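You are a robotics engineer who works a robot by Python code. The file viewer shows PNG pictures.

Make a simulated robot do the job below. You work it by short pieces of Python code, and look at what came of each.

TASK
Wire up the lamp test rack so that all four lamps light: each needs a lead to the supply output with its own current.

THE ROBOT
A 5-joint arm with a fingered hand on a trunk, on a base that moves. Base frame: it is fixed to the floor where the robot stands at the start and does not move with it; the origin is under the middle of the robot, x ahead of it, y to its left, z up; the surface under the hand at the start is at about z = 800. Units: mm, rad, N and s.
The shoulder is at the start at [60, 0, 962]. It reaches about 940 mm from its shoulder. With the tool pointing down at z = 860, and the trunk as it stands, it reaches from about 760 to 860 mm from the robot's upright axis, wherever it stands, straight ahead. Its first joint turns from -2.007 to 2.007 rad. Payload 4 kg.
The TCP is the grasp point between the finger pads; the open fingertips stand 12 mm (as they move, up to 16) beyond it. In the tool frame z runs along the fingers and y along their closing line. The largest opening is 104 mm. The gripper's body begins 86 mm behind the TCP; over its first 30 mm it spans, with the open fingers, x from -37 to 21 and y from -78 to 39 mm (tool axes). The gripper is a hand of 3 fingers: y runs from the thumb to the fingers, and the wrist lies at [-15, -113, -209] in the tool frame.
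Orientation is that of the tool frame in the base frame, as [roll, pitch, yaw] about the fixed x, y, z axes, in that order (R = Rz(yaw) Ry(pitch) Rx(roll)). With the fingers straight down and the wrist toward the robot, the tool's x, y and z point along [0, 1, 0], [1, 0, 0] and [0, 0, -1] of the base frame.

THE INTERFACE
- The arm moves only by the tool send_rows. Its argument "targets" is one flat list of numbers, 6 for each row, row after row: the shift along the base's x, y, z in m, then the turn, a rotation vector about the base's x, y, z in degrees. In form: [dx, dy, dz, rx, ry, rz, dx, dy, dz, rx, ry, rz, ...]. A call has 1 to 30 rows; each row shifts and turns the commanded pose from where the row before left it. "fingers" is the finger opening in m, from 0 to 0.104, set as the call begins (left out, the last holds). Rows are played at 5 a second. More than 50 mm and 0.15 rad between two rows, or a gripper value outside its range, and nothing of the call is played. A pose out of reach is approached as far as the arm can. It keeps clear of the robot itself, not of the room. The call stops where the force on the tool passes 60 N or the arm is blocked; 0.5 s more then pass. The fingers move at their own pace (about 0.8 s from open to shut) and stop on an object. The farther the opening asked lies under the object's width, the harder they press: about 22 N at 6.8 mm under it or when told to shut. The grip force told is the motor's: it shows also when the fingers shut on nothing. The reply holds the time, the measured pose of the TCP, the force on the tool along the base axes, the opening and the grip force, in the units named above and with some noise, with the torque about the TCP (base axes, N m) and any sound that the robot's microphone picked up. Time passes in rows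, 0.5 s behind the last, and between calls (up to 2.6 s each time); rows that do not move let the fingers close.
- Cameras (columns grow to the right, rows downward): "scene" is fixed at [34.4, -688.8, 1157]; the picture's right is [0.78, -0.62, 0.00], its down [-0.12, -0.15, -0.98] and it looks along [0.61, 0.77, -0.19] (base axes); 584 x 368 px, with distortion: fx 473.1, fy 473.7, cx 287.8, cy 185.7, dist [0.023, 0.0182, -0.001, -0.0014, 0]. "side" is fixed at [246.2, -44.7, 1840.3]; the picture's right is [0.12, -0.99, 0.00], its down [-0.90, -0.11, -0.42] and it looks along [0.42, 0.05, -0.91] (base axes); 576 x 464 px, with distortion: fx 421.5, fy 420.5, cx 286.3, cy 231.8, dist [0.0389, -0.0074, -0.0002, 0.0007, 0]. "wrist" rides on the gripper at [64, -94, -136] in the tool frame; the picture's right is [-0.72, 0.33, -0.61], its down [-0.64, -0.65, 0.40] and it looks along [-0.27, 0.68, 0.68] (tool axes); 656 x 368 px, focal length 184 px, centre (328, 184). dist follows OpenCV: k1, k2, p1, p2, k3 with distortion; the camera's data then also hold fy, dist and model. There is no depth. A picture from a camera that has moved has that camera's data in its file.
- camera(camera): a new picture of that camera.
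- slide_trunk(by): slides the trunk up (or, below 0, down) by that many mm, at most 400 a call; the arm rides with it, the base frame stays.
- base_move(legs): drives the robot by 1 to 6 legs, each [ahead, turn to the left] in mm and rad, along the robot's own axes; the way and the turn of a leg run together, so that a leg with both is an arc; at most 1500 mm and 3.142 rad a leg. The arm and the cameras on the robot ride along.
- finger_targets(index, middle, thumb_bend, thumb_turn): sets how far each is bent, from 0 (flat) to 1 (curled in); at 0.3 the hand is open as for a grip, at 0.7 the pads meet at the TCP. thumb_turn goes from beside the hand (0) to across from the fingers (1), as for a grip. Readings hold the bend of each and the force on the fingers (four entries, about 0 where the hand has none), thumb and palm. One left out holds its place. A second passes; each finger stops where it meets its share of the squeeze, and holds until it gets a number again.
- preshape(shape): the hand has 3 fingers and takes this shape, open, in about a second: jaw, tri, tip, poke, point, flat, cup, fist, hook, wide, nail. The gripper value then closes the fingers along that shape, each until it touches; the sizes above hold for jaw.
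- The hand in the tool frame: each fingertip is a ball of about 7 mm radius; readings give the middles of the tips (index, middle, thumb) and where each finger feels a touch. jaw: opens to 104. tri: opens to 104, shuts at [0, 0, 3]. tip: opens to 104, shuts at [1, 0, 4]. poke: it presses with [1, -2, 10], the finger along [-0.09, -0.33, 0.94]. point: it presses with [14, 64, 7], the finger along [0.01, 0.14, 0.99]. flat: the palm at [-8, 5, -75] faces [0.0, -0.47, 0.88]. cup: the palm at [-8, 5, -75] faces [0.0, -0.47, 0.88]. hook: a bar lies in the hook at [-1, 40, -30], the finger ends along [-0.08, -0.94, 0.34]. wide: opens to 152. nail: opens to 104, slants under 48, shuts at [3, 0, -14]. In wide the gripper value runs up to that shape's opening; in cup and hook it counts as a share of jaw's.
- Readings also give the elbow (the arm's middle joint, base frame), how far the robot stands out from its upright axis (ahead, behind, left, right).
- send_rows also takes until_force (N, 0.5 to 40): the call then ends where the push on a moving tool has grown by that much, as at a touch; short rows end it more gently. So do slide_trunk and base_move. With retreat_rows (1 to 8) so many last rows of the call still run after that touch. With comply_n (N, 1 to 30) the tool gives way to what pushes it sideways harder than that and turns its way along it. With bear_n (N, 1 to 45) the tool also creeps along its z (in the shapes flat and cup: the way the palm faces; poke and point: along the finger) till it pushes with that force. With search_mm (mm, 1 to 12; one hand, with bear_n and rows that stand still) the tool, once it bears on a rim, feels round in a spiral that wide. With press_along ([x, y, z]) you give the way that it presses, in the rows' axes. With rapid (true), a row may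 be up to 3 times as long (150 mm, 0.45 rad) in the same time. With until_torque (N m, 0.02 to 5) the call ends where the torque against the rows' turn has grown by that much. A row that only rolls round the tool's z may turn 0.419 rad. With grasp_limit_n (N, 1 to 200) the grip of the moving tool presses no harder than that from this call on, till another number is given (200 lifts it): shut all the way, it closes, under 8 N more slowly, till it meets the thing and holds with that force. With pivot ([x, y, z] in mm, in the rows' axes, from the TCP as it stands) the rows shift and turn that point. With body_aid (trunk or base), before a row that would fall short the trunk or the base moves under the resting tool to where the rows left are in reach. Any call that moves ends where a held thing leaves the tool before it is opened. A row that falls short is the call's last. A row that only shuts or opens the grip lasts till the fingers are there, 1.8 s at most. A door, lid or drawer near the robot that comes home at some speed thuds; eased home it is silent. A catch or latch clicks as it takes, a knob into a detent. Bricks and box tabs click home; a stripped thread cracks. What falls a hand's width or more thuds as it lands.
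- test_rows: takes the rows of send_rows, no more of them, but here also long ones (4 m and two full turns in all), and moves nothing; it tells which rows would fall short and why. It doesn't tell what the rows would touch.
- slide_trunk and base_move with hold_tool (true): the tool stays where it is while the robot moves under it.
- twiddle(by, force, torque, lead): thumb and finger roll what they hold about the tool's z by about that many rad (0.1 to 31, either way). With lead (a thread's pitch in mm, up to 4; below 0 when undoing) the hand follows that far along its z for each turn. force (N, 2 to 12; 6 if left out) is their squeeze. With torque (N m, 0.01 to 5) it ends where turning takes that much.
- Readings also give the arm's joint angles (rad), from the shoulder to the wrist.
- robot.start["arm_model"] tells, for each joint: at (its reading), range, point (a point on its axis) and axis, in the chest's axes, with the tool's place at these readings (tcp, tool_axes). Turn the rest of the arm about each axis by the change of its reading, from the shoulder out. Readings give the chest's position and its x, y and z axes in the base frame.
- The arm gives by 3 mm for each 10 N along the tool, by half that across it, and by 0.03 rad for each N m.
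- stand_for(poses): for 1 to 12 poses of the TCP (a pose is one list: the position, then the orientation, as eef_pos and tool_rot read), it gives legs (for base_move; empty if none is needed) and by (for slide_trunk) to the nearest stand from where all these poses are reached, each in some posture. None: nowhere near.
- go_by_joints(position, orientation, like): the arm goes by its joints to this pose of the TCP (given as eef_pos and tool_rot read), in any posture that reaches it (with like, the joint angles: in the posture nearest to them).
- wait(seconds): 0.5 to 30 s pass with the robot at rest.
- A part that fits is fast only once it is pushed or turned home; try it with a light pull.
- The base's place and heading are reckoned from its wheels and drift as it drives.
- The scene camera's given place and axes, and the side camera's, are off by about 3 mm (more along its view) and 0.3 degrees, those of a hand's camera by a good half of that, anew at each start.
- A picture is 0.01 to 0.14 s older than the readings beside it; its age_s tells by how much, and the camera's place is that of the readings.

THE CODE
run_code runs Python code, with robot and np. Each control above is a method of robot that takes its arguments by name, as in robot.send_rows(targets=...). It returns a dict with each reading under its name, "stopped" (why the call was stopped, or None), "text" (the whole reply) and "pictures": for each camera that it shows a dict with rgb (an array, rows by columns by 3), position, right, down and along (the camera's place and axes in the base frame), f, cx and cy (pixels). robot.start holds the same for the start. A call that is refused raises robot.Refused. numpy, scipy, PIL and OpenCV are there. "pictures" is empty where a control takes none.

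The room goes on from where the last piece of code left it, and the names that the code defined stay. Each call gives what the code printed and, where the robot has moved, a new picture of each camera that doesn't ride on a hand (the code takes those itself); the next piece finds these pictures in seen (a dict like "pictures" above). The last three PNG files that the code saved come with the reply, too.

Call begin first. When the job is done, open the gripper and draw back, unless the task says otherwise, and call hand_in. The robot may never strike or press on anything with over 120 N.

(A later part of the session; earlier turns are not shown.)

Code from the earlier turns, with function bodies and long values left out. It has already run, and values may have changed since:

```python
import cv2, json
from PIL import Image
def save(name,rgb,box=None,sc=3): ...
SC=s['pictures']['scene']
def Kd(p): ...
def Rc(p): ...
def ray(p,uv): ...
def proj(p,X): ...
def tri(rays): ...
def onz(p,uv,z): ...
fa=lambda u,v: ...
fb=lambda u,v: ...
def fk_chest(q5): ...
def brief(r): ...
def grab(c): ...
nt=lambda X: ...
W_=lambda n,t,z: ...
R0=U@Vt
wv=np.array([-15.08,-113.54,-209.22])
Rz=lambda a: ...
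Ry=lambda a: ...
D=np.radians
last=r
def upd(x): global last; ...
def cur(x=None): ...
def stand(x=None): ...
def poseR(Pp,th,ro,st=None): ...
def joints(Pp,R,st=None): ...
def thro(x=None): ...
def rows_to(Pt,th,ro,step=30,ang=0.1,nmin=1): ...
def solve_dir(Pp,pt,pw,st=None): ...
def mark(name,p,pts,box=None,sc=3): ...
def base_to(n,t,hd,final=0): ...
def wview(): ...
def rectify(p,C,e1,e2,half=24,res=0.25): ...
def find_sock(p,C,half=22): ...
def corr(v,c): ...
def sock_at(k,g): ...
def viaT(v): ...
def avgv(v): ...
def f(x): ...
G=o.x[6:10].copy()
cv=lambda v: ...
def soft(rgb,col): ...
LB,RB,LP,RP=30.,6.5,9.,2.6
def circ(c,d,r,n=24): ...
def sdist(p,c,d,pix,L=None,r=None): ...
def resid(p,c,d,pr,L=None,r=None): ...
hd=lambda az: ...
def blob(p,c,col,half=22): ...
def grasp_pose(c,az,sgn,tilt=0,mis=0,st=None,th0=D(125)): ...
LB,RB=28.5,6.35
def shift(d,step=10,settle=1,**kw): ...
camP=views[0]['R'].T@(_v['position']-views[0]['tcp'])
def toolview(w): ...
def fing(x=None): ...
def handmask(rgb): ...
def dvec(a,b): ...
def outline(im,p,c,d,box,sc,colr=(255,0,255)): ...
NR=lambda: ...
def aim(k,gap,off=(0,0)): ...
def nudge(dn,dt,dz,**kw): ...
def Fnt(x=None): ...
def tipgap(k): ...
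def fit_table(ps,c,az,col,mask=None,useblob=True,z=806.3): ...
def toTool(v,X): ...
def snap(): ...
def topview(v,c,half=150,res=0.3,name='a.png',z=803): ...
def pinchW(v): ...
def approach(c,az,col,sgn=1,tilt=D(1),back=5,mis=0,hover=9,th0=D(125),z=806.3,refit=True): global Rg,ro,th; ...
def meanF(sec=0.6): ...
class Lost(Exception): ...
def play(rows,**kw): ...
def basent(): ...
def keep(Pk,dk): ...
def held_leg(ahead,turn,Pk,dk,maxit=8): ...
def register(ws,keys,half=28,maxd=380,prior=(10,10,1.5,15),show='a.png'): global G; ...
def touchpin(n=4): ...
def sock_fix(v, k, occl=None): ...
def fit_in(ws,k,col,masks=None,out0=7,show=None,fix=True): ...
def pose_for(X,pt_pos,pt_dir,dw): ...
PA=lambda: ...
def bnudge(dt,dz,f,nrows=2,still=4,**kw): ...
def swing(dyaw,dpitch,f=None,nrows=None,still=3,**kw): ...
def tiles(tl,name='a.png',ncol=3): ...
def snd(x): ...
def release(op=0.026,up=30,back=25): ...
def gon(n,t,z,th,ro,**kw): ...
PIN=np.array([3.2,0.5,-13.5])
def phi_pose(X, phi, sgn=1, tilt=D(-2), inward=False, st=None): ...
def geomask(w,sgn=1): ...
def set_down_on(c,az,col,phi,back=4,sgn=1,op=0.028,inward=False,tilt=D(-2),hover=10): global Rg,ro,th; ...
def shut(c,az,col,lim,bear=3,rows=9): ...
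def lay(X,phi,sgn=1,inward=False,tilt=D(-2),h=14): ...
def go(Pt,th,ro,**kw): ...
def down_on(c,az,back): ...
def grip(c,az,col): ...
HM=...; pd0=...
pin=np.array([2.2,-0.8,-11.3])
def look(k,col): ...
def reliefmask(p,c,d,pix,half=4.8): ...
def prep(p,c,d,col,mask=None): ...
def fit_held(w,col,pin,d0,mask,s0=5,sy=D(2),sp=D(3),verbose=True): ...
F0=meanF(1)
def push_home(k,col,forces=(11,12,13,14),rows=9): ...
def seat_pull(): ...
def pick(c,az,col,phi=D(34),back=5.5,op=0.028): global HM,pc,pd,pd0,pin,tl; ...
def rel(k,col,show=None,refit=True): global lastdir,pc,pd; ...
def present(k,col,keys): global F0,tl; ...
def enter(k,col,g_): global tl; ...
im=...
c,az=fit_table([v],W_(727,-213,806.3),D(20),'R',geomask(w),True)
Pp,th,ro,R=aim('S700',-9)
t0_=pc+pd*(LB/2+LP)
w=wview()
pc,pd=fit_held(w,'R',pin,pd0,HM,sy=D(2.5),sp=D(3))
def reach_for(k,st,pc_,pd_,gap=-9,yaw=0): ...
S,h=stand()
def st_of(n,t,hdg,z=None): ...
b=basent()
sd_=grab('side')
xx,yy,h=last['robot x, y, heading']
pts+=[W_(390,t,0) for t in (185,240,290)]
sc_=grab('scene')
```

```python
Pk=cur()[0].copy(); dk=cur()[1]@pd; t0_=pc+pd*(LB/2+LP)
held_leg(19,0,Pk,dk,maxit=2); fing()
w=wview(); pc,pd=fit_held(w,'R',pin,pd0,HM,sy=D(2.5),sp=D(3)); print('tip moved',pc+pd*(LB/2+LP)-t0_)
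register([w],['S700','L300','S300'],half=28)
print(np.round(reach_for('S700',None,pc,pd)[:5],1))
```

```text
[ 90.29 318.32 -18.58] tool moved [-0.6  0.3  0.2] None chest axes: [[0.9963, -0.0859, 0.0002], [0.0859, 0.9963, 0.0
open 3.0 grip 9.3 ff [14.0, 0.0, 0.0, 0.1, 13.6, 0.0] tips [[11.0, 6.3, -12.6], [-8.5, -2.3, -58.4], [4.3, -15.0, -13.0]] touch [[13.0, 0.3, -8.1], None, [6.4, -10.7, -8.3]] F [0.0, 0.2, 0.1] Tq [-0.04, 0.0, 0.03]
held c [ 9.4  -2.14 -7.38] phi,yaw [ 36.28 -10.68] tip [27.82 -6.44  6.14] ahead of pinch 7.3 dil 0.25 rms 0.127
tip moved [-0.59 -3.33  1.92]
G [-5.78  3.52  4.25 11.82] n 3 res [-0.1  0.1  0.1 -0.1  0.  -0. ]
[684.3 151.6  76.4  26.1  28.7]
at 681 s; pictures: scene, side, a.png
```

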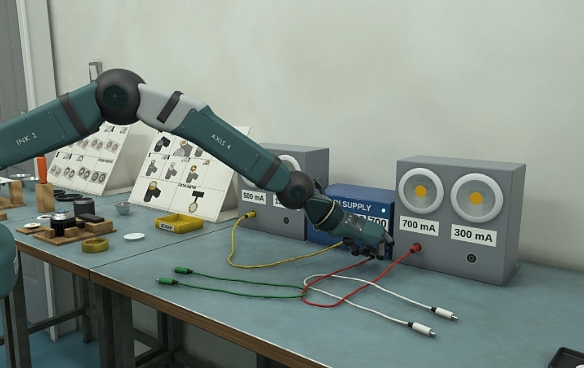

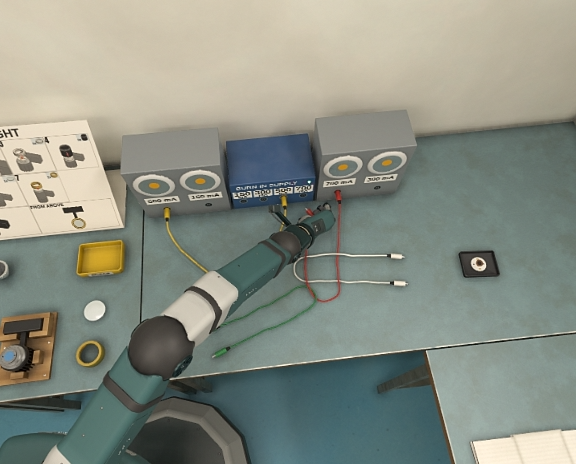

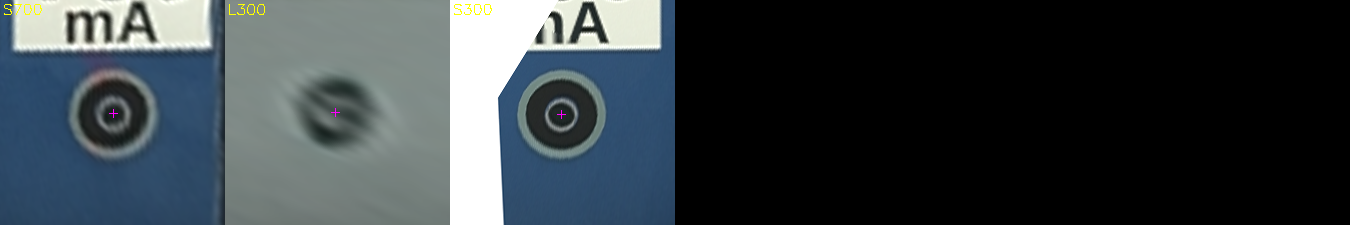

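```python
shift([0,0,-18],step=3,settle=0); fing()
shift([0,0,-12],step=1.5,settle=0,until_force=2.5); fing()
play([[0]*6]*2,fingers=0.012); play([[0]*6]*3,fingers=0.026); shift([0,0,14],step=7,settle=2)
w=wview(); v=cv(w); c,az=fit_table([v],c,az,'R',geomask(w),True)
topview(v,(710,-220),80,0.2,'a.png',z=806)
```

```text
open 3.3 grip 10.0 ff [13.7, 0.0, 0.0, 0.0, 13.5, 0.1] tips [[11.0, 6.3, -12.6], [-8.5, -2.3, -58.4], [3.3, -15.2, -12.6]] touch [[12.0, 0.5, -10.1], None, [5.8, -11.3, -8.1]] F [-0.2, 0.2, 0.2] Tq [0.03, -0.02, 0.03]
STOP stopped in row 6: the force on the tool changed by as much as was asked; the commanded pos
open 3.3 grip 14.3 ff [13.8, 0.0, 0.1, 0.1, 13.7, 0.0] tips [[3.3, 7.2, -13.2], [-8.5, -2.3, -58.4], [6.7, -13.3, -14.8]] touch [[4.3, 3.5, -11.1], None, [4.8, -8.6, -11.7]] F [0.4, -0.2, 0.4] Tq [0.0, 0.01, -0.02]
R n,t,z [ 739.41 -229.97  806.3 ] az 7.0 rms 0.063
at 688 s; pictures: scene, side, a.png
```

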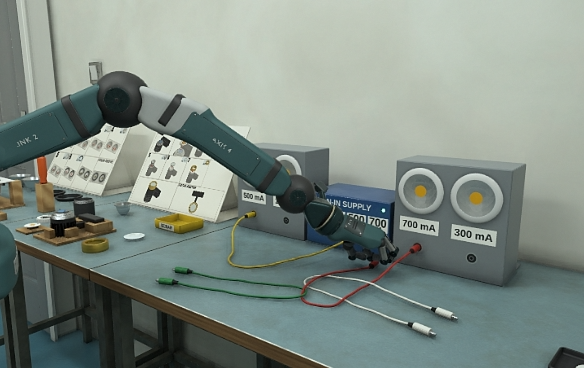

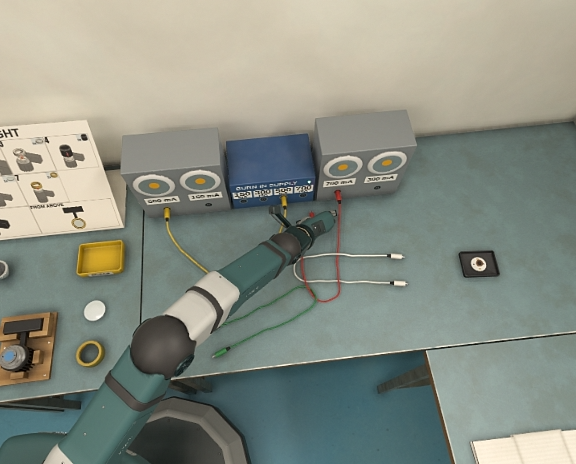

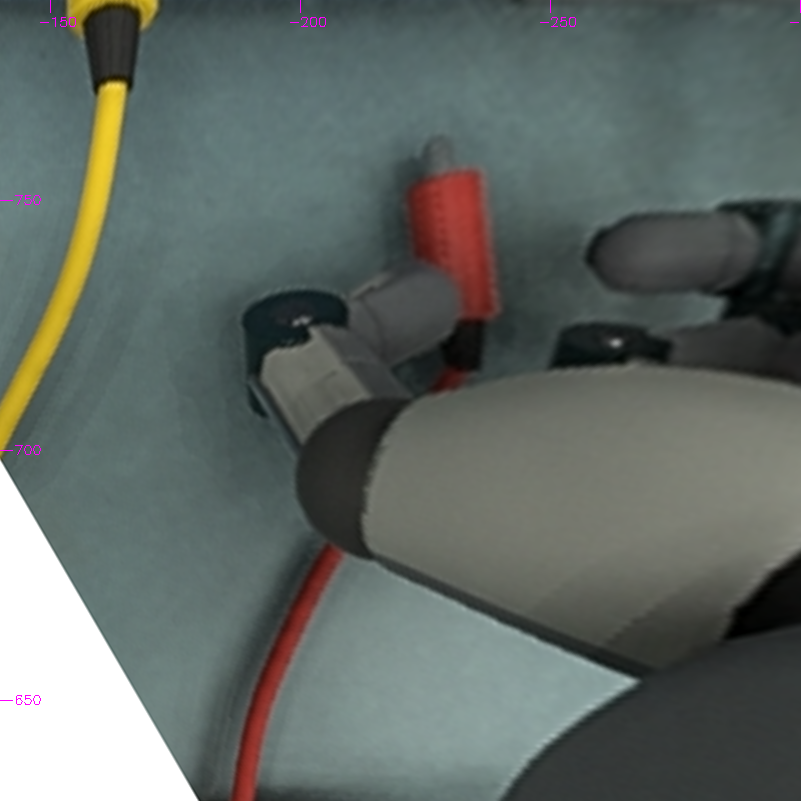

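```python
pick(c,az,'R',phi=D(33),back=4,op=0.025)
t0_=pc+pd*(LB/2+LP)
shift([0,0,8],step=4); fing(); upd(robot.wait(seconds=1.0))
w=wview(); pc,pd=fit_held(w,'R',pin,pd0,HM,sy=D(2.5),sp=D(3)); print('tip moved',pc+pd*(LB/2+LP)-t0_); fing()
print(np.round(reach_for('S700',None,pc,pd)[:5],1))
```

```text
hand heading 11.0 plug 7.0 (array([0.45, 1.04, 1.16, 0.08, 0.8 ]), np.float64(621.5372456962257))
go err [ 1.27  0.41 -0.23] [ 0.16 -0.26] F [-0.5, 0.2, 0.3]
R n,t,z [ 739.88 -229.84  806.3 ] az 7.3 rms 0.057
centre by [-0.57 -0.04 -9.7 ]
STOP stopped in row 9: the force on the tool changed by as much as was asked; the commanded pos
open 24.8 grip 0.0 ff [0.1, 0.0, 0.0, 0.0, 1.0, 0.0] tips [[2.2, 19.9, -13.4], [-8.4, -4.0, -47.4], [2.1, -20.2, -15.7]] touch [None, None, [-1.8, -22.7, -7.6]] F [0.0, 0.1, 1.3] Tq [-0.01, 0.03, -0.02]
pinch z 808.3
open 7.0 grip 7.9 ff [7.9, 0.0, 0.1, 0.0, 9.7, 0.1] tips [[3.4, 9.8, -14.4], [-8.3, -3.1, -58.6], [2.4, -12.3, -15.6]] touch [[3.7, 5.2, -12.6], None, [2.3, -8.8, -14.1]] F [0.1, 0.4, 2.8] Tq [0.0, 0.02, -0.06]
R n,t,z [ 739.91 -228.36  806.3 ] az 12.6 rms 0.077
  in tool [  7.22   0.4  -10.91] phi,yaw [32.74 -1.44]
open 5.2 grip 21.5 ff [20.9, 0.0, 0.0, 0.1, 21.4, 0.0] tips [[3.3, 9.4, -13.3], [-7.9, -2.1, -59.7], [2.4, -12.3, -15.6]] touch [[5.1, 4.3, -9.9], None, [4.5, -8.1, -10.8]] F [-1.7, 0.1, 2.1] Tq [-0.01, 0.05, 0.01]
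R n,t,z [ 739.95 -228.29  806.3 ] az 15.3 rms 0.071
  in tool [  7.19  -0.22 -10.66] phi,yaw [32.57 -4.2 ]
open 5.6 grip 9.6 ff [9.9, 0.0, 0.0, 0.0, 10.0, 0.0] tips [[4.4, 7.7, -12.9], [-7.9, -2.1, -59.7], [2.6, -13.0, -15.5]] touch [[4.4, 3.8, -11.5], None, [3.0, -7.5, -13.3]] F [-0.1, 0.5, 0.0] Tq [0.0, -0.02, -0.02]
pin by table [  3.04   0.14 -13.3 ] by touch [  3.08  -0.05 -11.32]
held c [ 6.5  -0.29 -9.89] phi,yaw [34.42 -5.75] tip [25.58 -2.62  3.19] ahead of pinch 4.2 dil 0.02 rms 0.083
open 4.9 grip 9.9 ff [9.8, 0.0, 0.0, 0.0, 9.6, 0.0] tips [[4.1, 8.1, -12.5], [-7.9, -2.1, -59.7], [2.0, -13.6, -14.5]] touch [[3.3, 4.4, -12.3], None, [1.1, -8.3, -14.0]] F [0.9, 0.5, -0.2] Tq [-0.01, 0.0, -0.04]
held c [ 6.57 -0.4  -9.69] phi,yaw [33.47 -4.45] tip [25.91 -2.2   3.09] ahead of pinch 4.4 dil -0.08 rms 0.081
tip moved [ 0.33  0.42 -0.1 ]
open 4.9 grip 9.7 ff [9.8, 0.0, 0.0, 0.0, 9.6, 0.1] tips [[4.1, 8.1, -12.5], [-7.9, -2.1, -59.7], [2.0, -13.6, -14.5]] touch [[3.0, 3.9, -11.9], None, [2.6, -8.3, -13.7]] F [-0.3, 0.2, -0.1] Tq [0.0, 0.01, -0.02]
[678.9 148.2  68.7  21.   28.4]
at 701 s; pictures: scene, side, b.png
```

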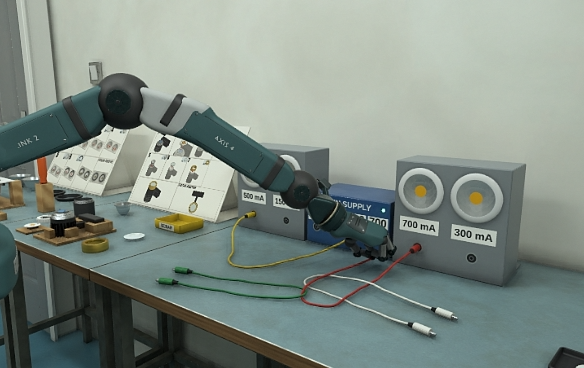

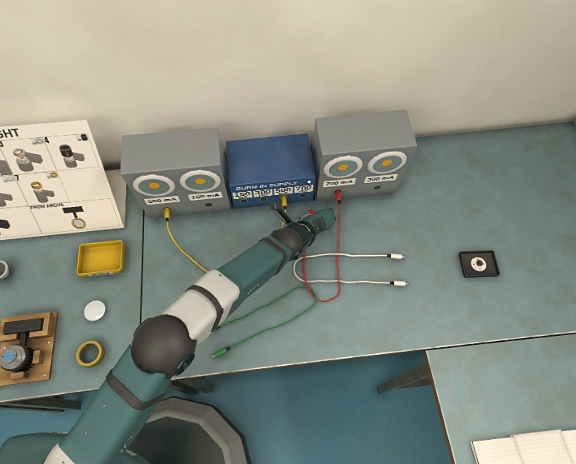

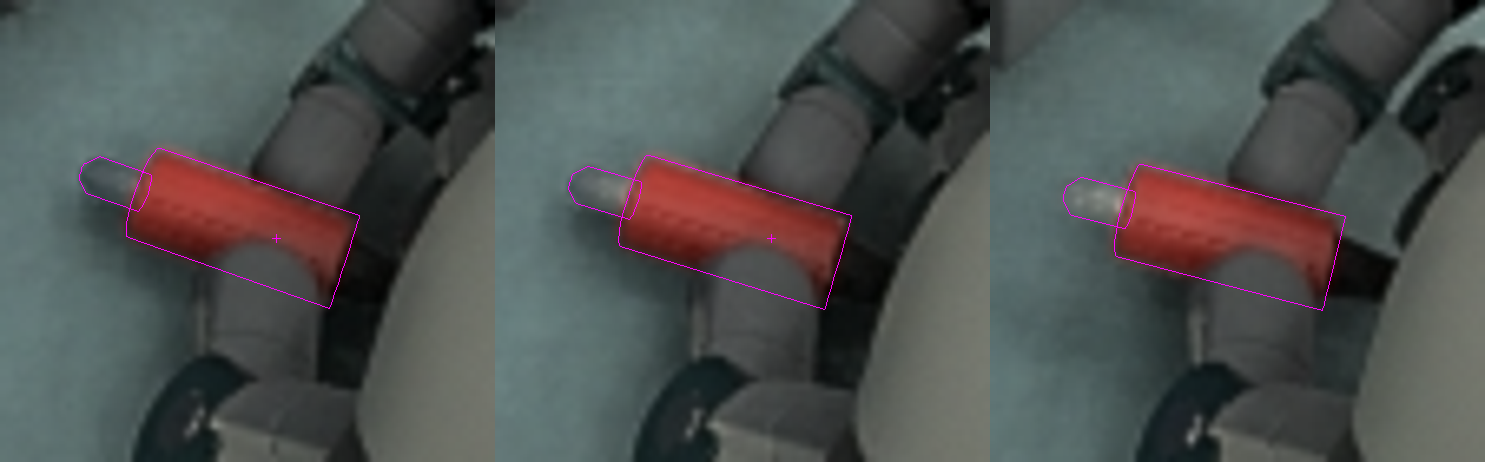

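```python
g_=present('S700','R',['S700','S300']); fing(); print(g_,F0)
save('c.png',grab('scene')['rgb'],(280,180,440,300),7)
w=wview(); save('b.png',w['rgb'],(200,120,460,330),4)
```

```text
reach 679 tilt 21 cam gap 28
go err [0.81 1.11 0.95] [-0.17  0.26] F [-0.4, -0.1, 0.9]
open 5.0 grip 10.2 ff [9.6, 0.0, 0.1, 0.1, 9.4, 0.1] tips [[4.1, 8.1, -12.5], [-7.9, -2.1, -59.7], [2.0, -13.6, -14.5]] touch [[3.4, 4.1, -11.7], None, [2.2, -7.6, -13.1]] F [-0.4, -0.1, 0.9] Tq [0.02, -0.01, -0.03]
G [-5.84  3.73  4.36  9.81] n 2 res [-0.1  0.   0.1  0. ]
gap 38.9  sock-tip t -0.5 z -3.7 | fix [ 0.2 -0.5  0.2] | yaw -0.5 pitch 0.7 | tip tool [26.1 -2.3  3.1] | cam gap 77
go err [ 0.22 -0.13  0.24] [0.08 0.07] F [-0.2, 0.2, 0.4]
gap 13.9  sock-tip t 1.3 z -0.1 | fix [-0.  -0.6  0.1] | yaw -0.6 pitch -0.1 | tip tool [26.1 -2.1  3. ] | cam gap 50
gap 5.0  sock-tip t -0.2 z 0.5 | fix [ 0.5  1.  -0. ] | yaw -0.4 pitch -0.2 | tip tool [26.2 -2.   3. ] | cam gap 42
open 5.0 grip 10.0 ff [9.6, 0.0, 0.0, 0.0, 9.3, 0.0] tips [[4.1, 8.1, -12.5], [-7.9, -2.1, -59.7], [2.0, -13.6, -14.5]] touch [[3.0, 3.8, -13.0], None, [2.0, -7.9, -13.1]] F [-0.5, 0.4, -1.6] Tq [0.0, 0.02, 0.02]
4.958483000274658 [-0.39  0.51 -1.6 ]
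at 707 s; pictures: scene, side, a.png, c.png, b.png
```

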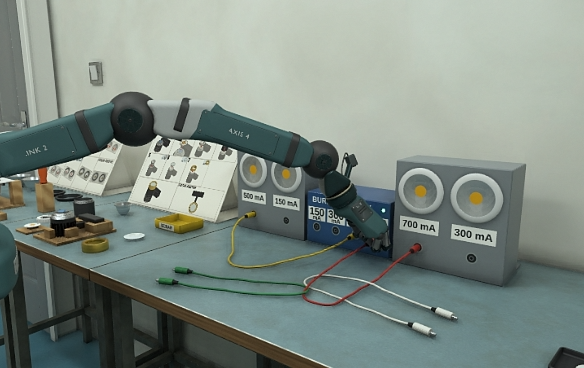

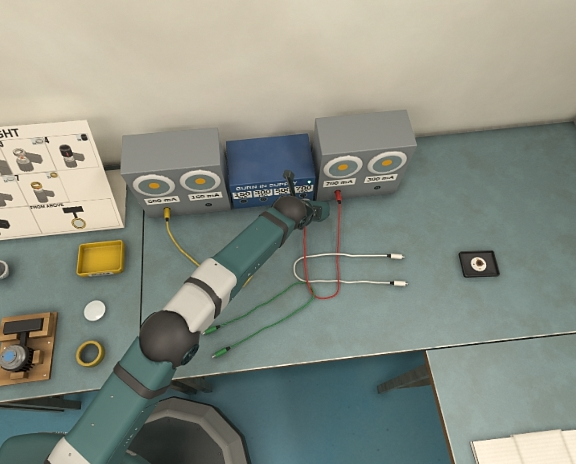

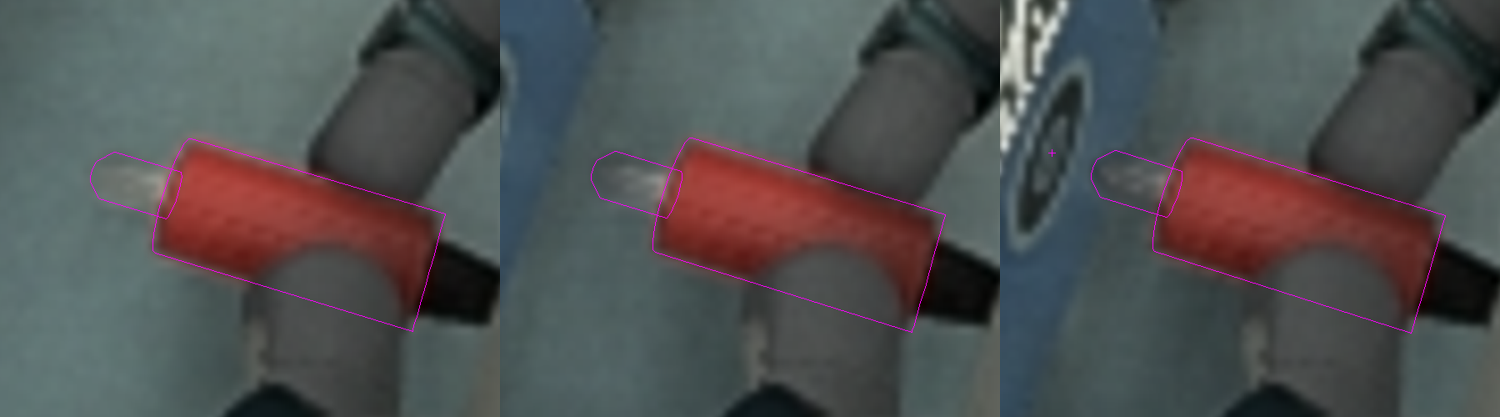

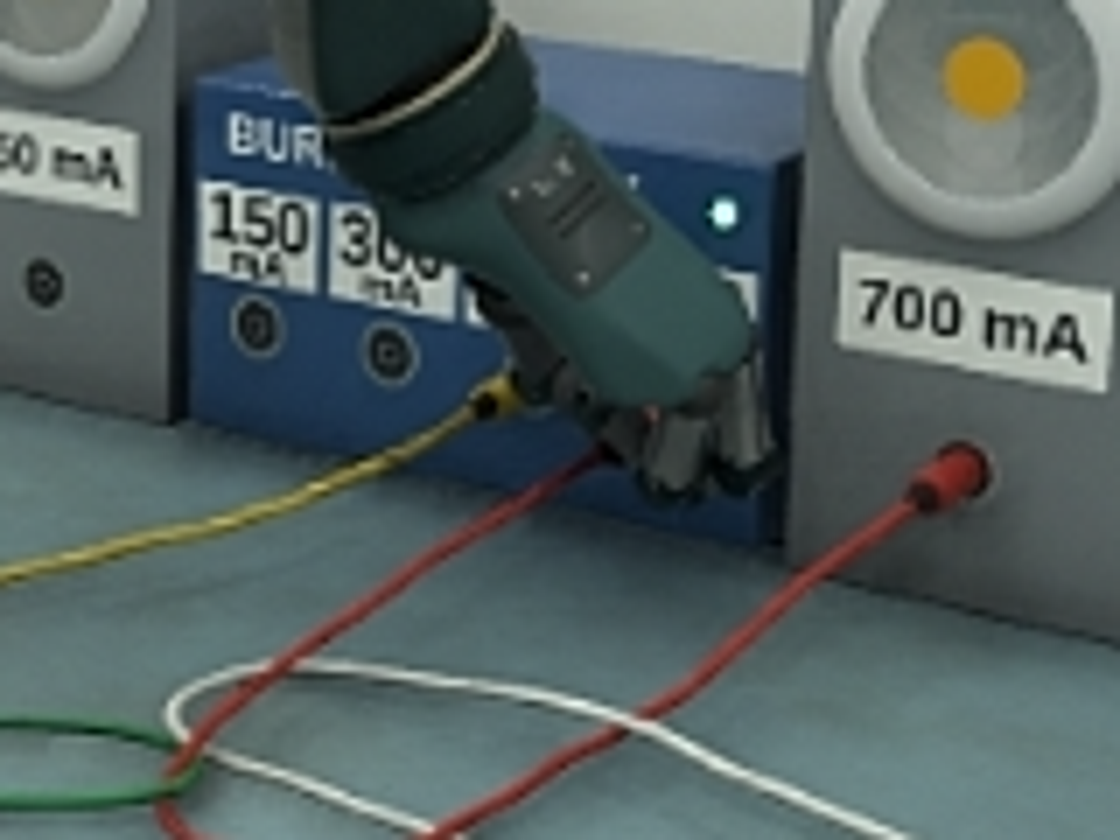

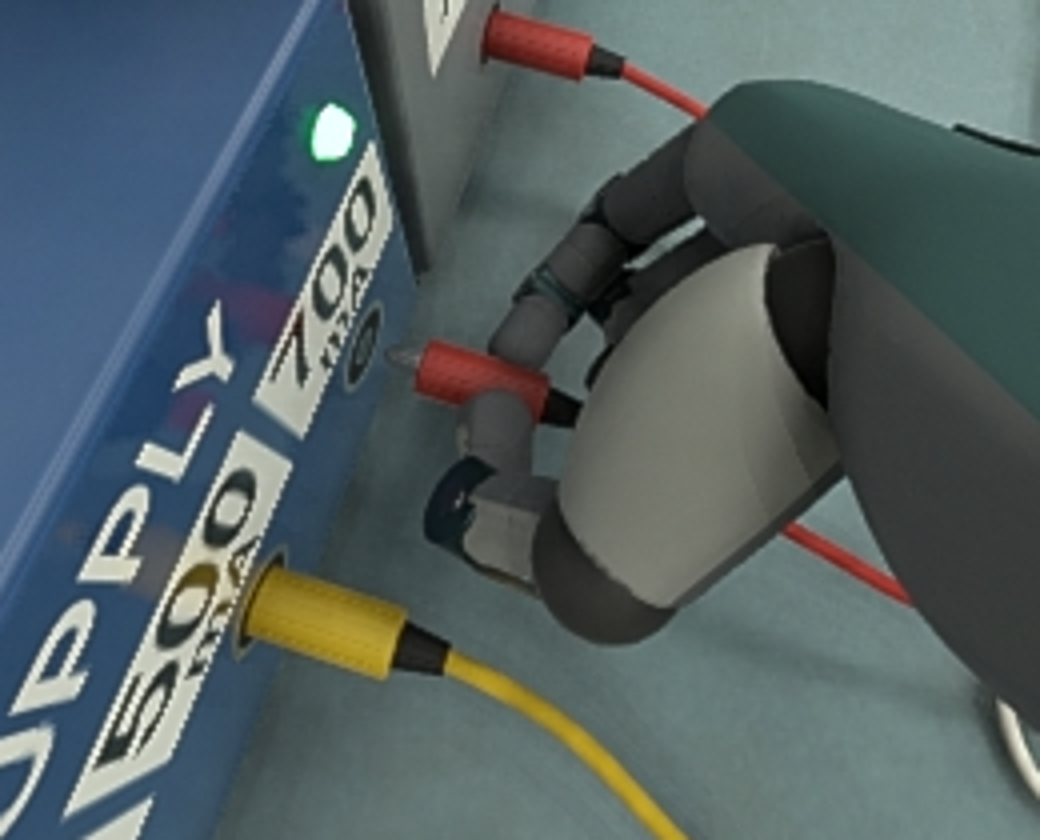

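```python
r_=enter('S700','R',g_); print(r_,lastdir)
```

```text
STOP stopped in row 13: the force on the tool changed by as much as was asked; the commanded po
open 5.0 grip 20.6 ff [18.1, 0.1, 0.0, 0.0, 18.3, 0.0] tips [[2.6, 8.2, -13.5], [-7.9, -2.1, -59.7], [2.0, -13.6, -14.5]] touch [[3.3, 4.3, -10.5], None, [2.8, -7.5, -11.1]] F [0.0, 0.6, 0.3] Tq [-0.03, -0.03, 0.03]
[-0.95 -1.72 -0.3 ]
gap -1.6  sock-tip t 0.0 z -0.1 | fix [0.8 0.5 0.1] | yaw -0.5 pitch 0.0 | tip tool [26.3 -1.5  2.7] | cam gap 35
open 4.5 grip 22.6 ff [19.1, 0.0, 0.1, 0.1, 18.6, 0.0] tips [[3.9, 9.5, -13.3], [-7.7, -2.6, -58.9], [2.0, -13.6, -14.5]] touch [[3.3, 3.7, -8.7], None, [3.2, -8.4, -10.4]] F [-5.1, -1.2, -0.9] Tq [0.01, 0.01, 0.0]
[-2.77, -1.73, -1.12] [-5.    1.04  0.3 ]
gap -2.8  sock-tip t 0.5 z -0.5 | fix [-0.1 -0.3  0. ] | yaw -0.8 pitch -0.2 | tip tool [25.4 -1.4  2.3] | cam gap 33
(np.float64(-2.8211743333660557), np.float64(0.4715929000283064), np.float64(-0.5320820912654654)) (np.float64(-0.8201306797923585), np.float64(-0.2296257968655947))
at 713 s; pictures: scene, side, a.png
```

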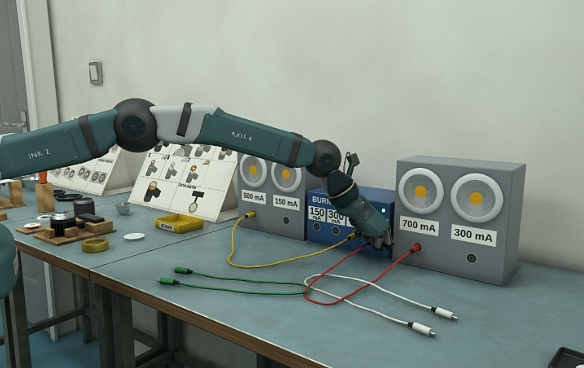

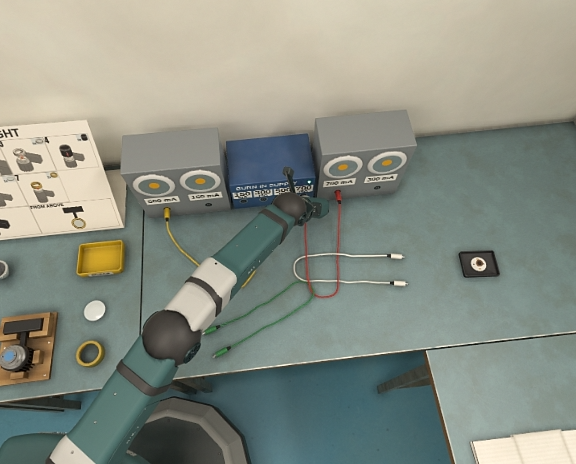

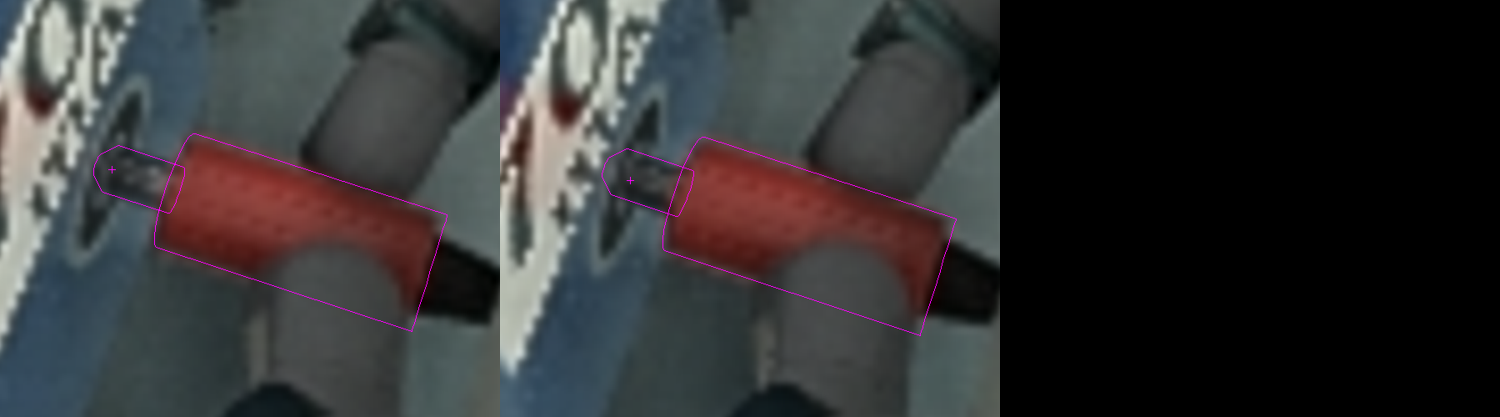

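```python
tl=[]
try:
    ok=push_home('S700','R',(11,12,12)); print(ok); fing()
finally: tiles(tl)
```

```text
[] [-7.76, -2.6, -1.31] [-10.87  -1.41   0.  ] 4.5 [[3.3, 5.2, -10.8], None, [3.4, -8.5, -11.3]]
gap -4.2  sock-tip t 0.2 z -1.4 | fix [ 0.2 -0.2  0.1] | yaw -0.7 pitch -0.7 | tip tool [24.2 -1.5  1.8] | cam gap 31
[] [-9.41, -1.94, -0.24] [-9.05  0.1   2.3 ] 4.5 [[2.1, 3.8, -9.5], None, [2.1, -7.8, -10.8]]
gap -9.2  sock-tip t -0.0 z -1.3 | fix [-1.  -0.1 -0.2] | yaw -0.6 pitch -0.2 | tip tool [25.8 -1.5  2.6] | cam gap 28
['heard: snap'] [-10.62, -1.6, -0.07] [-12.59  -0.05   2.8 ] 4.5 [[2.0, 4.1, -9.8], None, [1.5, -7.5, -10.7]]
gap -10.9  sock-tip t -0.2 z -1.8 | fix [-0.1 -0.5  0.1] | yaw 0.5 pitch -0.0 | tip tool [25.8 -2.   2.8] | cam gap 27
True
open 4.5 grip 22.6 ff [20.7, 0.0, 0.0, 0.0, 21.1, 0.0] tips [[2.6, 9.5, -13.2], [-7.7, -2.6, -58.9], [1.7, -13.7, -15.6]] touch [[2.0, 4.1, -9.8], None, [1.5, -7.5, -10.7]] F [-12.7, -2.7, 1.2] Tq [0.0, -0.12, 0.0]
at 719 s; pictures: scene, side, a.png
```

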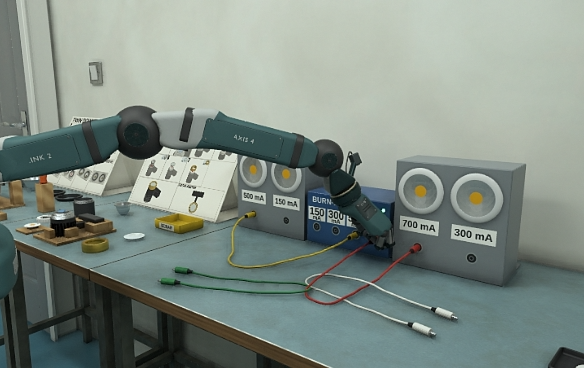

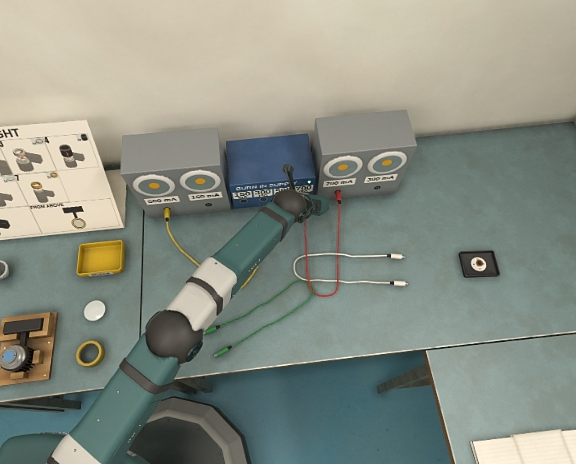

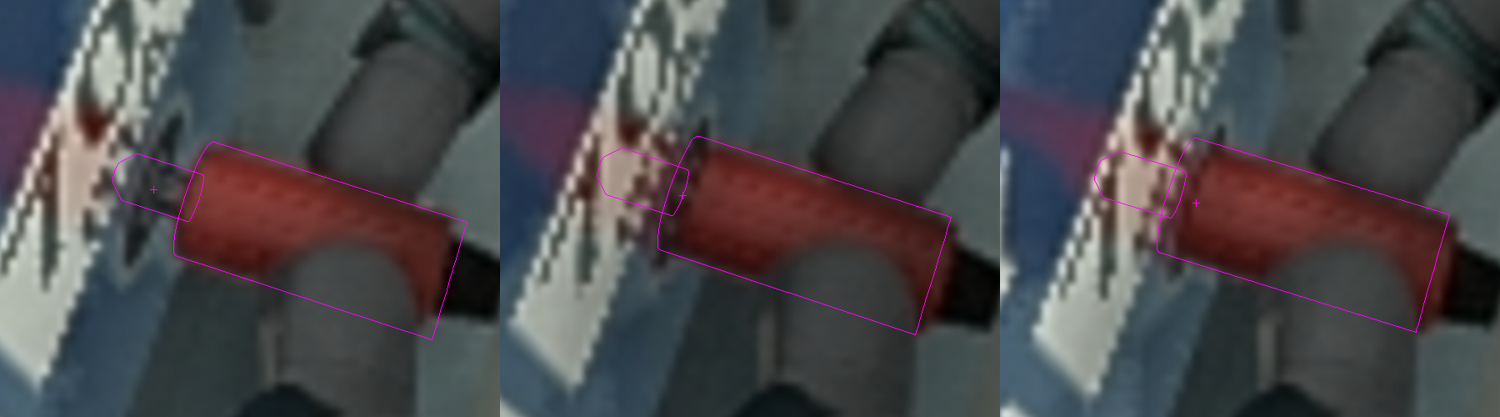

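```python
x=play([[0]*6]*5,bear_n=4,press_along=PA()); nudge(-1.0,0,0); print(meanF()-F0)
release(op=0.022)
upd(robot.wait(seconds=3))
w=wview(); save('a.png',w['rgb'],sc=2)
save('b.png',grab('scene')['rgb'],(220,130,540,300),4)
```

```text
[2.3  1.38 0.8 ]
at 731 s; pictures: scene, side, a.png, b.png
```

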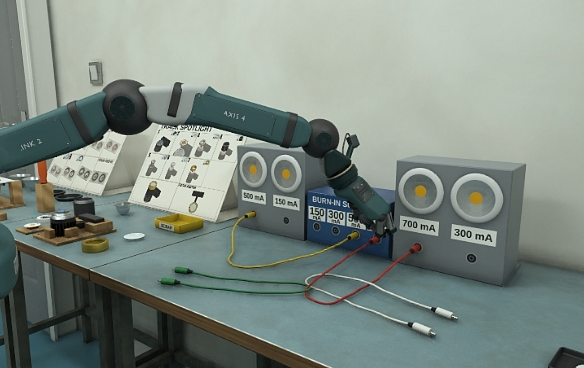

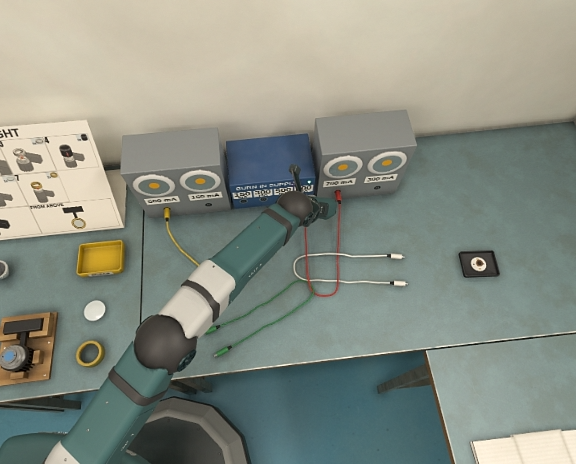

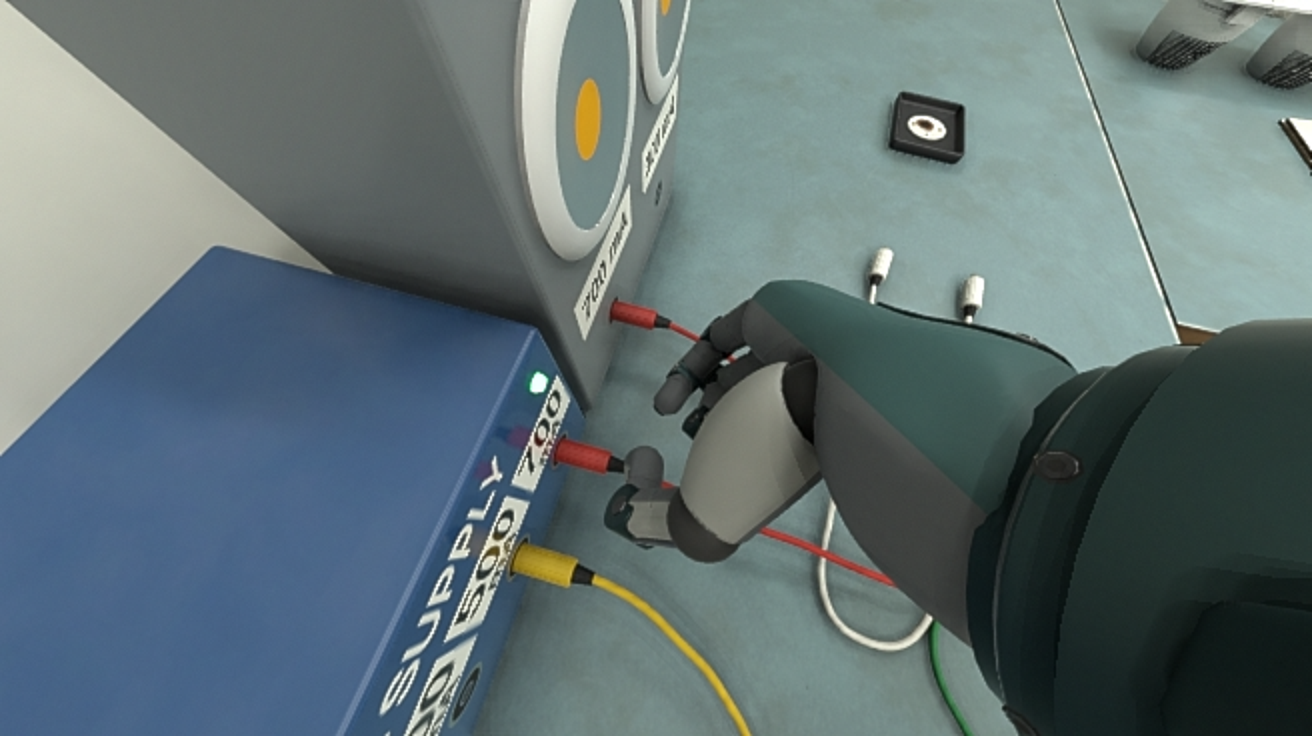

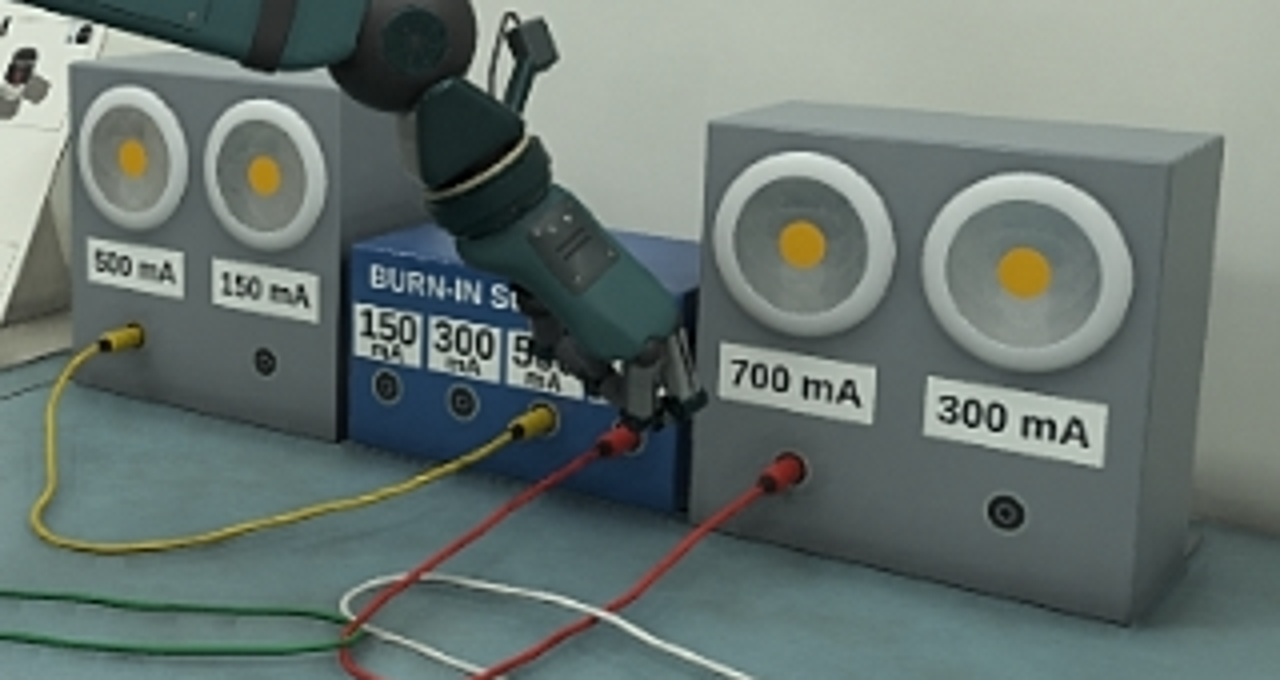

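```python
gon(660,-150,960,140,50); gon(560,30,1120,140,20)
def ins_opts(k,pan,phi,sgn,z=994,ahead=5):
    st=(W_(pan[0],pan[1],z),D(13.48)); d=np.array([sgn*np.cos(phi),0,np.sin(phi)]); c_=PIN+d*ahead
    r_=reach_for(k,st,c_,d); return r_
print('k pan phi sgn | reach th ro tilt')
for k,pans in (('S300',[(210,-60),(230,-130),(230,-190)]),('S150',[(200,-20),(210,-60),(230,-130)]),('L150',[(200,-20),(210,-60),(230,-130)]),('L300',[(210,-60),(230,-130),(230,-190)])):
    for pan in pans:
        for phi,sgn in ((20,-1),(25,-1),(32,-1))+(((33,1),) if k=='L300' else ()):
            try:
                r_=ins_opts(k,pan,D(phi),sgn); print(k,pan,phi,sgn,np.round(r_[:4],0),'q',joints(r_[5],r_[6],(W_(*pan,994),D(13.48)))[0].round(2))
            except Exception as e: print(k,pan,phi,sgn,'x')
print(R0,wv)
```

```text
go err [-1.28 -1.68  1.8 ] [ 0.09 -0.1 ] F [0.5, -0.6, -0.9]
go err [ 0.22  1.79 -1.3 ] [-0.31  0.4 ] F [0.7, 0.1, 0.1]
k pan phi sgn | reach th ro tilt
S300 (210, -60) 20 -1 [ 515.  164. -104.   39.] q [ 0.02  0.56  1.7   0.6  -1.82]
S300 (210, -60) 25 -1 [ 498.  160. -107.   40.] q [ 0.02  0.53  1.77  0.5  -1.87]
S300 (210, -60) 32 -1 [ 476.  155. -112.   42.] q [ 0.02  0.5   1.86  0.35 -1.96]
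S300 (230, -130) 20 -1 [498. 164. -97.  37.] q [-0.11  0.52  1.77  0.58 -1.69]
S300 (230, -130) 25 -1 [ 482.  160. -100.   38.] q [-0.11  0.49  1.83  0.47 -1.74]
S300 (230, -130) 32 -1 [ 459.  155. -104.   39.] q [-0.11  0.45  1.92  0.33 -1.82]
S300 (230, -190) 20 -1 [507. 164. -90.  35.] q [-0.21  0.54  1.73  0.59 -1.58]
S300 (230, -190) 25 -1 [490. 160. -93.  35.] q [-0.21  0.51  1.8   0.48 -1.63]
S300 (230, -190) 32 -1 [467. 154. -98.  36.] q [-0.22  0.47  1.89  0.33 -1.7 ]
S150 (200, -20) 20 -1 [ 525.  164. -103.   39.] q [-0.01  0.59  1.66  0.62 -1.79]
S150 (200, -20) 25 -1 [ 508.  160. -106.   40.] q [-0.01  0.55  1.73  0.52 -1.85]
S150 (200, -20) 32 -1 [ 485.  155. -111.   42.] q [-0.01  0.52  1.82  0.37 -1.93]
S150 (210, -60) 20 -1 [516. 164. -98.  38.] q [-0.08  0.57  1.69  0.61 -1.72]
S150 (210, -60) 25 -1 [ 500.  160. -102.   38.] q [-0.08  0.53  1.76  0.5  -1.77]
S150 (210, -60) 32 -1 [ 477.  155. -106.   40.] q [-0.08  0.5   1.85  0.35 -1.85]
S150 (230, -130) 20 -1 [505. 164. -91.  36.] q [-0.2   0.54  1.74  0.58 -1.59]
S150 (230, -130) 25 -1 [488. 160. -94.  36.] q [-0.2   0.5   1.81  0.48 -1.64]
S150 (230, -130) 32 -1 [465. 154. -98.  36.] q [-0.21  0.47  1.9   0.33 -1.71]
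L150 (200, -20) 20 -1 [531. 164. -93.  36.] q [-0.17  0.6   1.63  0.63 -1.62]
L150 (200, -20) 25 -1 [514. 160. -96.  36.] q [-0.17  0.57  1.7   0.53 -1.68]
L150 (200, -20) 32 -1 [ 491.  155. -100.   37.] q [-0.17  0.53  1.79  0.38 -1.75]
L150 (210, -60) 20 -1 [529. 164. -89.  35.] q [-0.24  0.59  1.64  0.62 -1.55]
L150 (210, -60) 25 -1 [512. 160. -92.  35.] q [-0.24  0.56  1.71  0.52 -1.6 ]
L150 (210, -60) 32 -1 [488. 154. -96.  35.] q [-0.24  0.52  1.81  0.36 -1.68]
L150 (230, -130) 20 -1 [528. 163. -81.  33.] q [-0.36  0.59  1.64  0.61 -1.42]
L150 (230, -130) 25 -1 [510. 159. -84.  32.] q [-0.36  0.56  1.72  0.5  -1.47]
L150 (230, -130) 32 -1 [486. 153. -88.  32.] q [-0.36  0.52  1.82  0.34 -1.54]
L300 (210, -60) 20 -1 [ 592.  162. -134.   48.] q [ 0.51  0.78  1.33  0.71 -2.33]
L300 (210, -60) 25 -1 [ 573.  157. -138.   52.] q [ 0.51  0.74  1.43  0.57 -2.4 ]
L300 (210, -60) 32 -1 [ 547.  151. -144.   57.] q [ 0.52  0.7   1.56  0.38 -2.52]
L300 (210, -60) 33 1 [539. 148.  71.  22.] q [0.61 0.69 1.59 0.3  1.24]
L300 (230, -130) 20 -1 [ 546.  162. -129.   46.] q [ 0.43  0.65  1.56  0.62 -2.24]
L300 (230, -130) 25 -1 [ 528.  158. -133.   49.] q [ 0.43  0.62  1.64  0.5  -2.31]
L300 (230, -130) 32 -1 [ 502.  152. -139.   54.] q [ 0.43  0.58  1.75  0.32 -2.42]
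L300 (230, -130) 33 1 [490. 150.  76.  25.] q [0.53 0.57 1.8  0.24 1.33]
L300 (230, -190) 20 -1 [ 527.  163. -123.   45.] q [ 0.34  0.6   1.65  0.6  -2.15]
L300 (230, -190) 25 -1 [ 509.  159. -127.   47.] q [ 0.34  0.57  1.72  0.48 -2.21]
L300 (230, -190) 32 -1 [ 484.  153. -133.   51.] q [ 0.34  0.53  1.82  0.32 -2.31]
L300 (230, -190) 33 1 [468. 151.  82.  28.] q [0.44 0.51 1.89 0.23 1.44]
[[-0.  -0.8  0.6]
 [ 1.  -0.   0. ]
 [-0.   0.6  0.8]] [ -15.08 -113.54 -209.22]
at 736 s; pictures: scene, side
```

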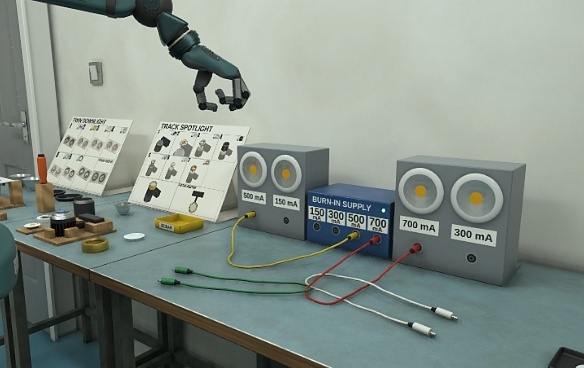

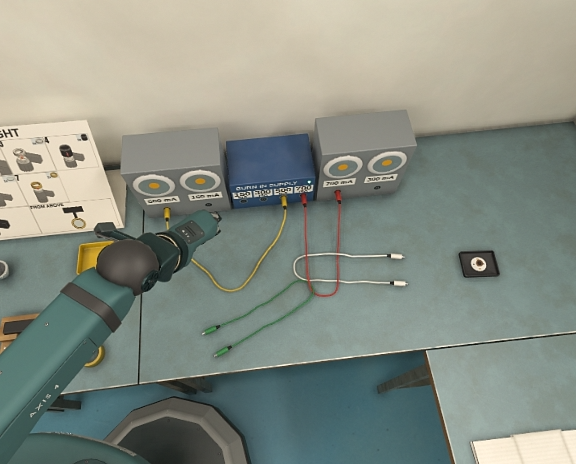

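```python
print(basent(), last['stands out'], last['joint angles'])
upd(robot.base_move(legs=[[-65,0]])); print(basent(),last['stopped'])
b=basent(); tgt=np.array([48,-62.]); d=tgt-b[:2]; a=np.degrees(np.arctan2(d[1],d[0])); print(a,np.hypot(*d))
upd(robot.base_move(legs=[[0,float(D(a-b[2]))],[float(np.hypot(*d)),0],[0,float(D(-15-a))]])); print(basent(),last['stopped'],nt(stand()[0]))
```

```text
[ 90.19 318.35 -18.58] [585.0, 286.0, 326.0, 326.0] [0.304, -0.103, 0.0, 1.829, 0.0, 0.712, 0.356]
[ 28.2  337.32 -18.41] None
-87.16197371510385 399.8078851422683
[ 35.34 -67.08 -15.54] None [ 95.44 -77.   993.9 ]
at 746 s; pictures: scene, side
```

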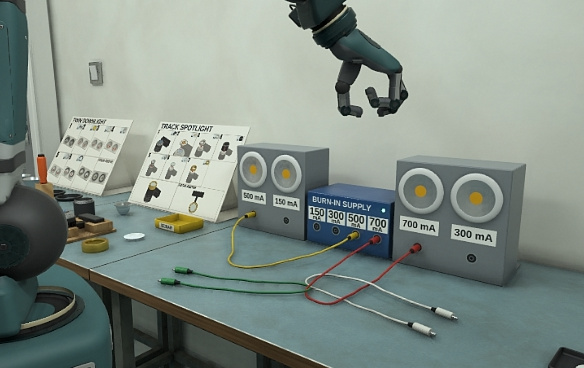

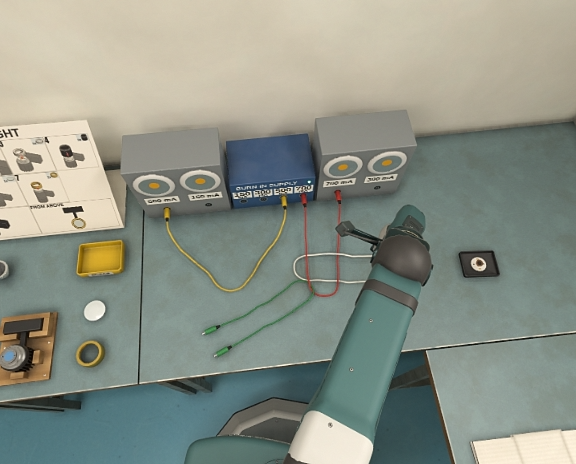

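```python
Pq=W_(480,-400,1020)
dv=Pq-np.array(SC['position']); dv/=np.linalg.norm(dv)
th,ro=solve_dir(Pq,np.array([1.,0,0]),dv); print(np.degrees([th,ro]))
go(Pq,th,ro); play([[0]*6]*4,fingers=0.007); fing()
sc_=grab('scene'); P_,R_=cur()
im,g=rectify(sc_,P_+R_@np.array([3,0,-50.]),R_[:,1],R_[:,2],110,0.22); im=im.copy()
for a in range(-100,101,20):
    i=int((a+110)/0.22); cv2.line(im,(i,0),(i,999),(255,0,255) if a==0 else (255,255,0),1); cv2.putText(im,str(a),(i+2,14),0,0.5,(255,0,255))
for z in range(-160,61,20):
    i=int((z+50+110)/0.22); cv2.line(im,(0,i),(999,i),(255,0,255) if z==0 else (255,255,0),1); cv2.putText(im,str(z),(2,i-2),0,0.5,(255,0,255))
for tp in last['fingertips']: cv2.circle(im,(int((tp[1]+110)/.22),int((tp[2]+160)/.22)),int(7/.22),(255,0,0),1)
Image.fromarray(im).save('a.png'); HV1=(sc_,P_,R_)
```

```text
[208.58  24.84]
Traceback (most recent call last):
  File "code101", line 5, in <module>
    go(Pq,th,ro); play([[0]*6]*4,fingers=0.007); fing()
    ~~^^^^^^^^^^
  File "code63", line 4, in go
    x=_go(Pt,th,ro,**kw)
  File "code6", line 52, in go
    assert d<692 and abs(q[3])<2.0 and abs(q[4])<3.0 and q[2]<2.55 and q[1]>-0.3,(q,d)
           ^^^^^^^^^^^^^^^^^^^^^^^^^^^^^^^^^^^^^^^^^^^^^^^^^^^^^^^^^^^^^^^^^^^^^
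AssertionError: (array([0.48, 0.86, 0.74, 2.04, 0.43]), np.float64(673.6629547612056))
at 746 s; pictures: none, as the robot has not moved
```

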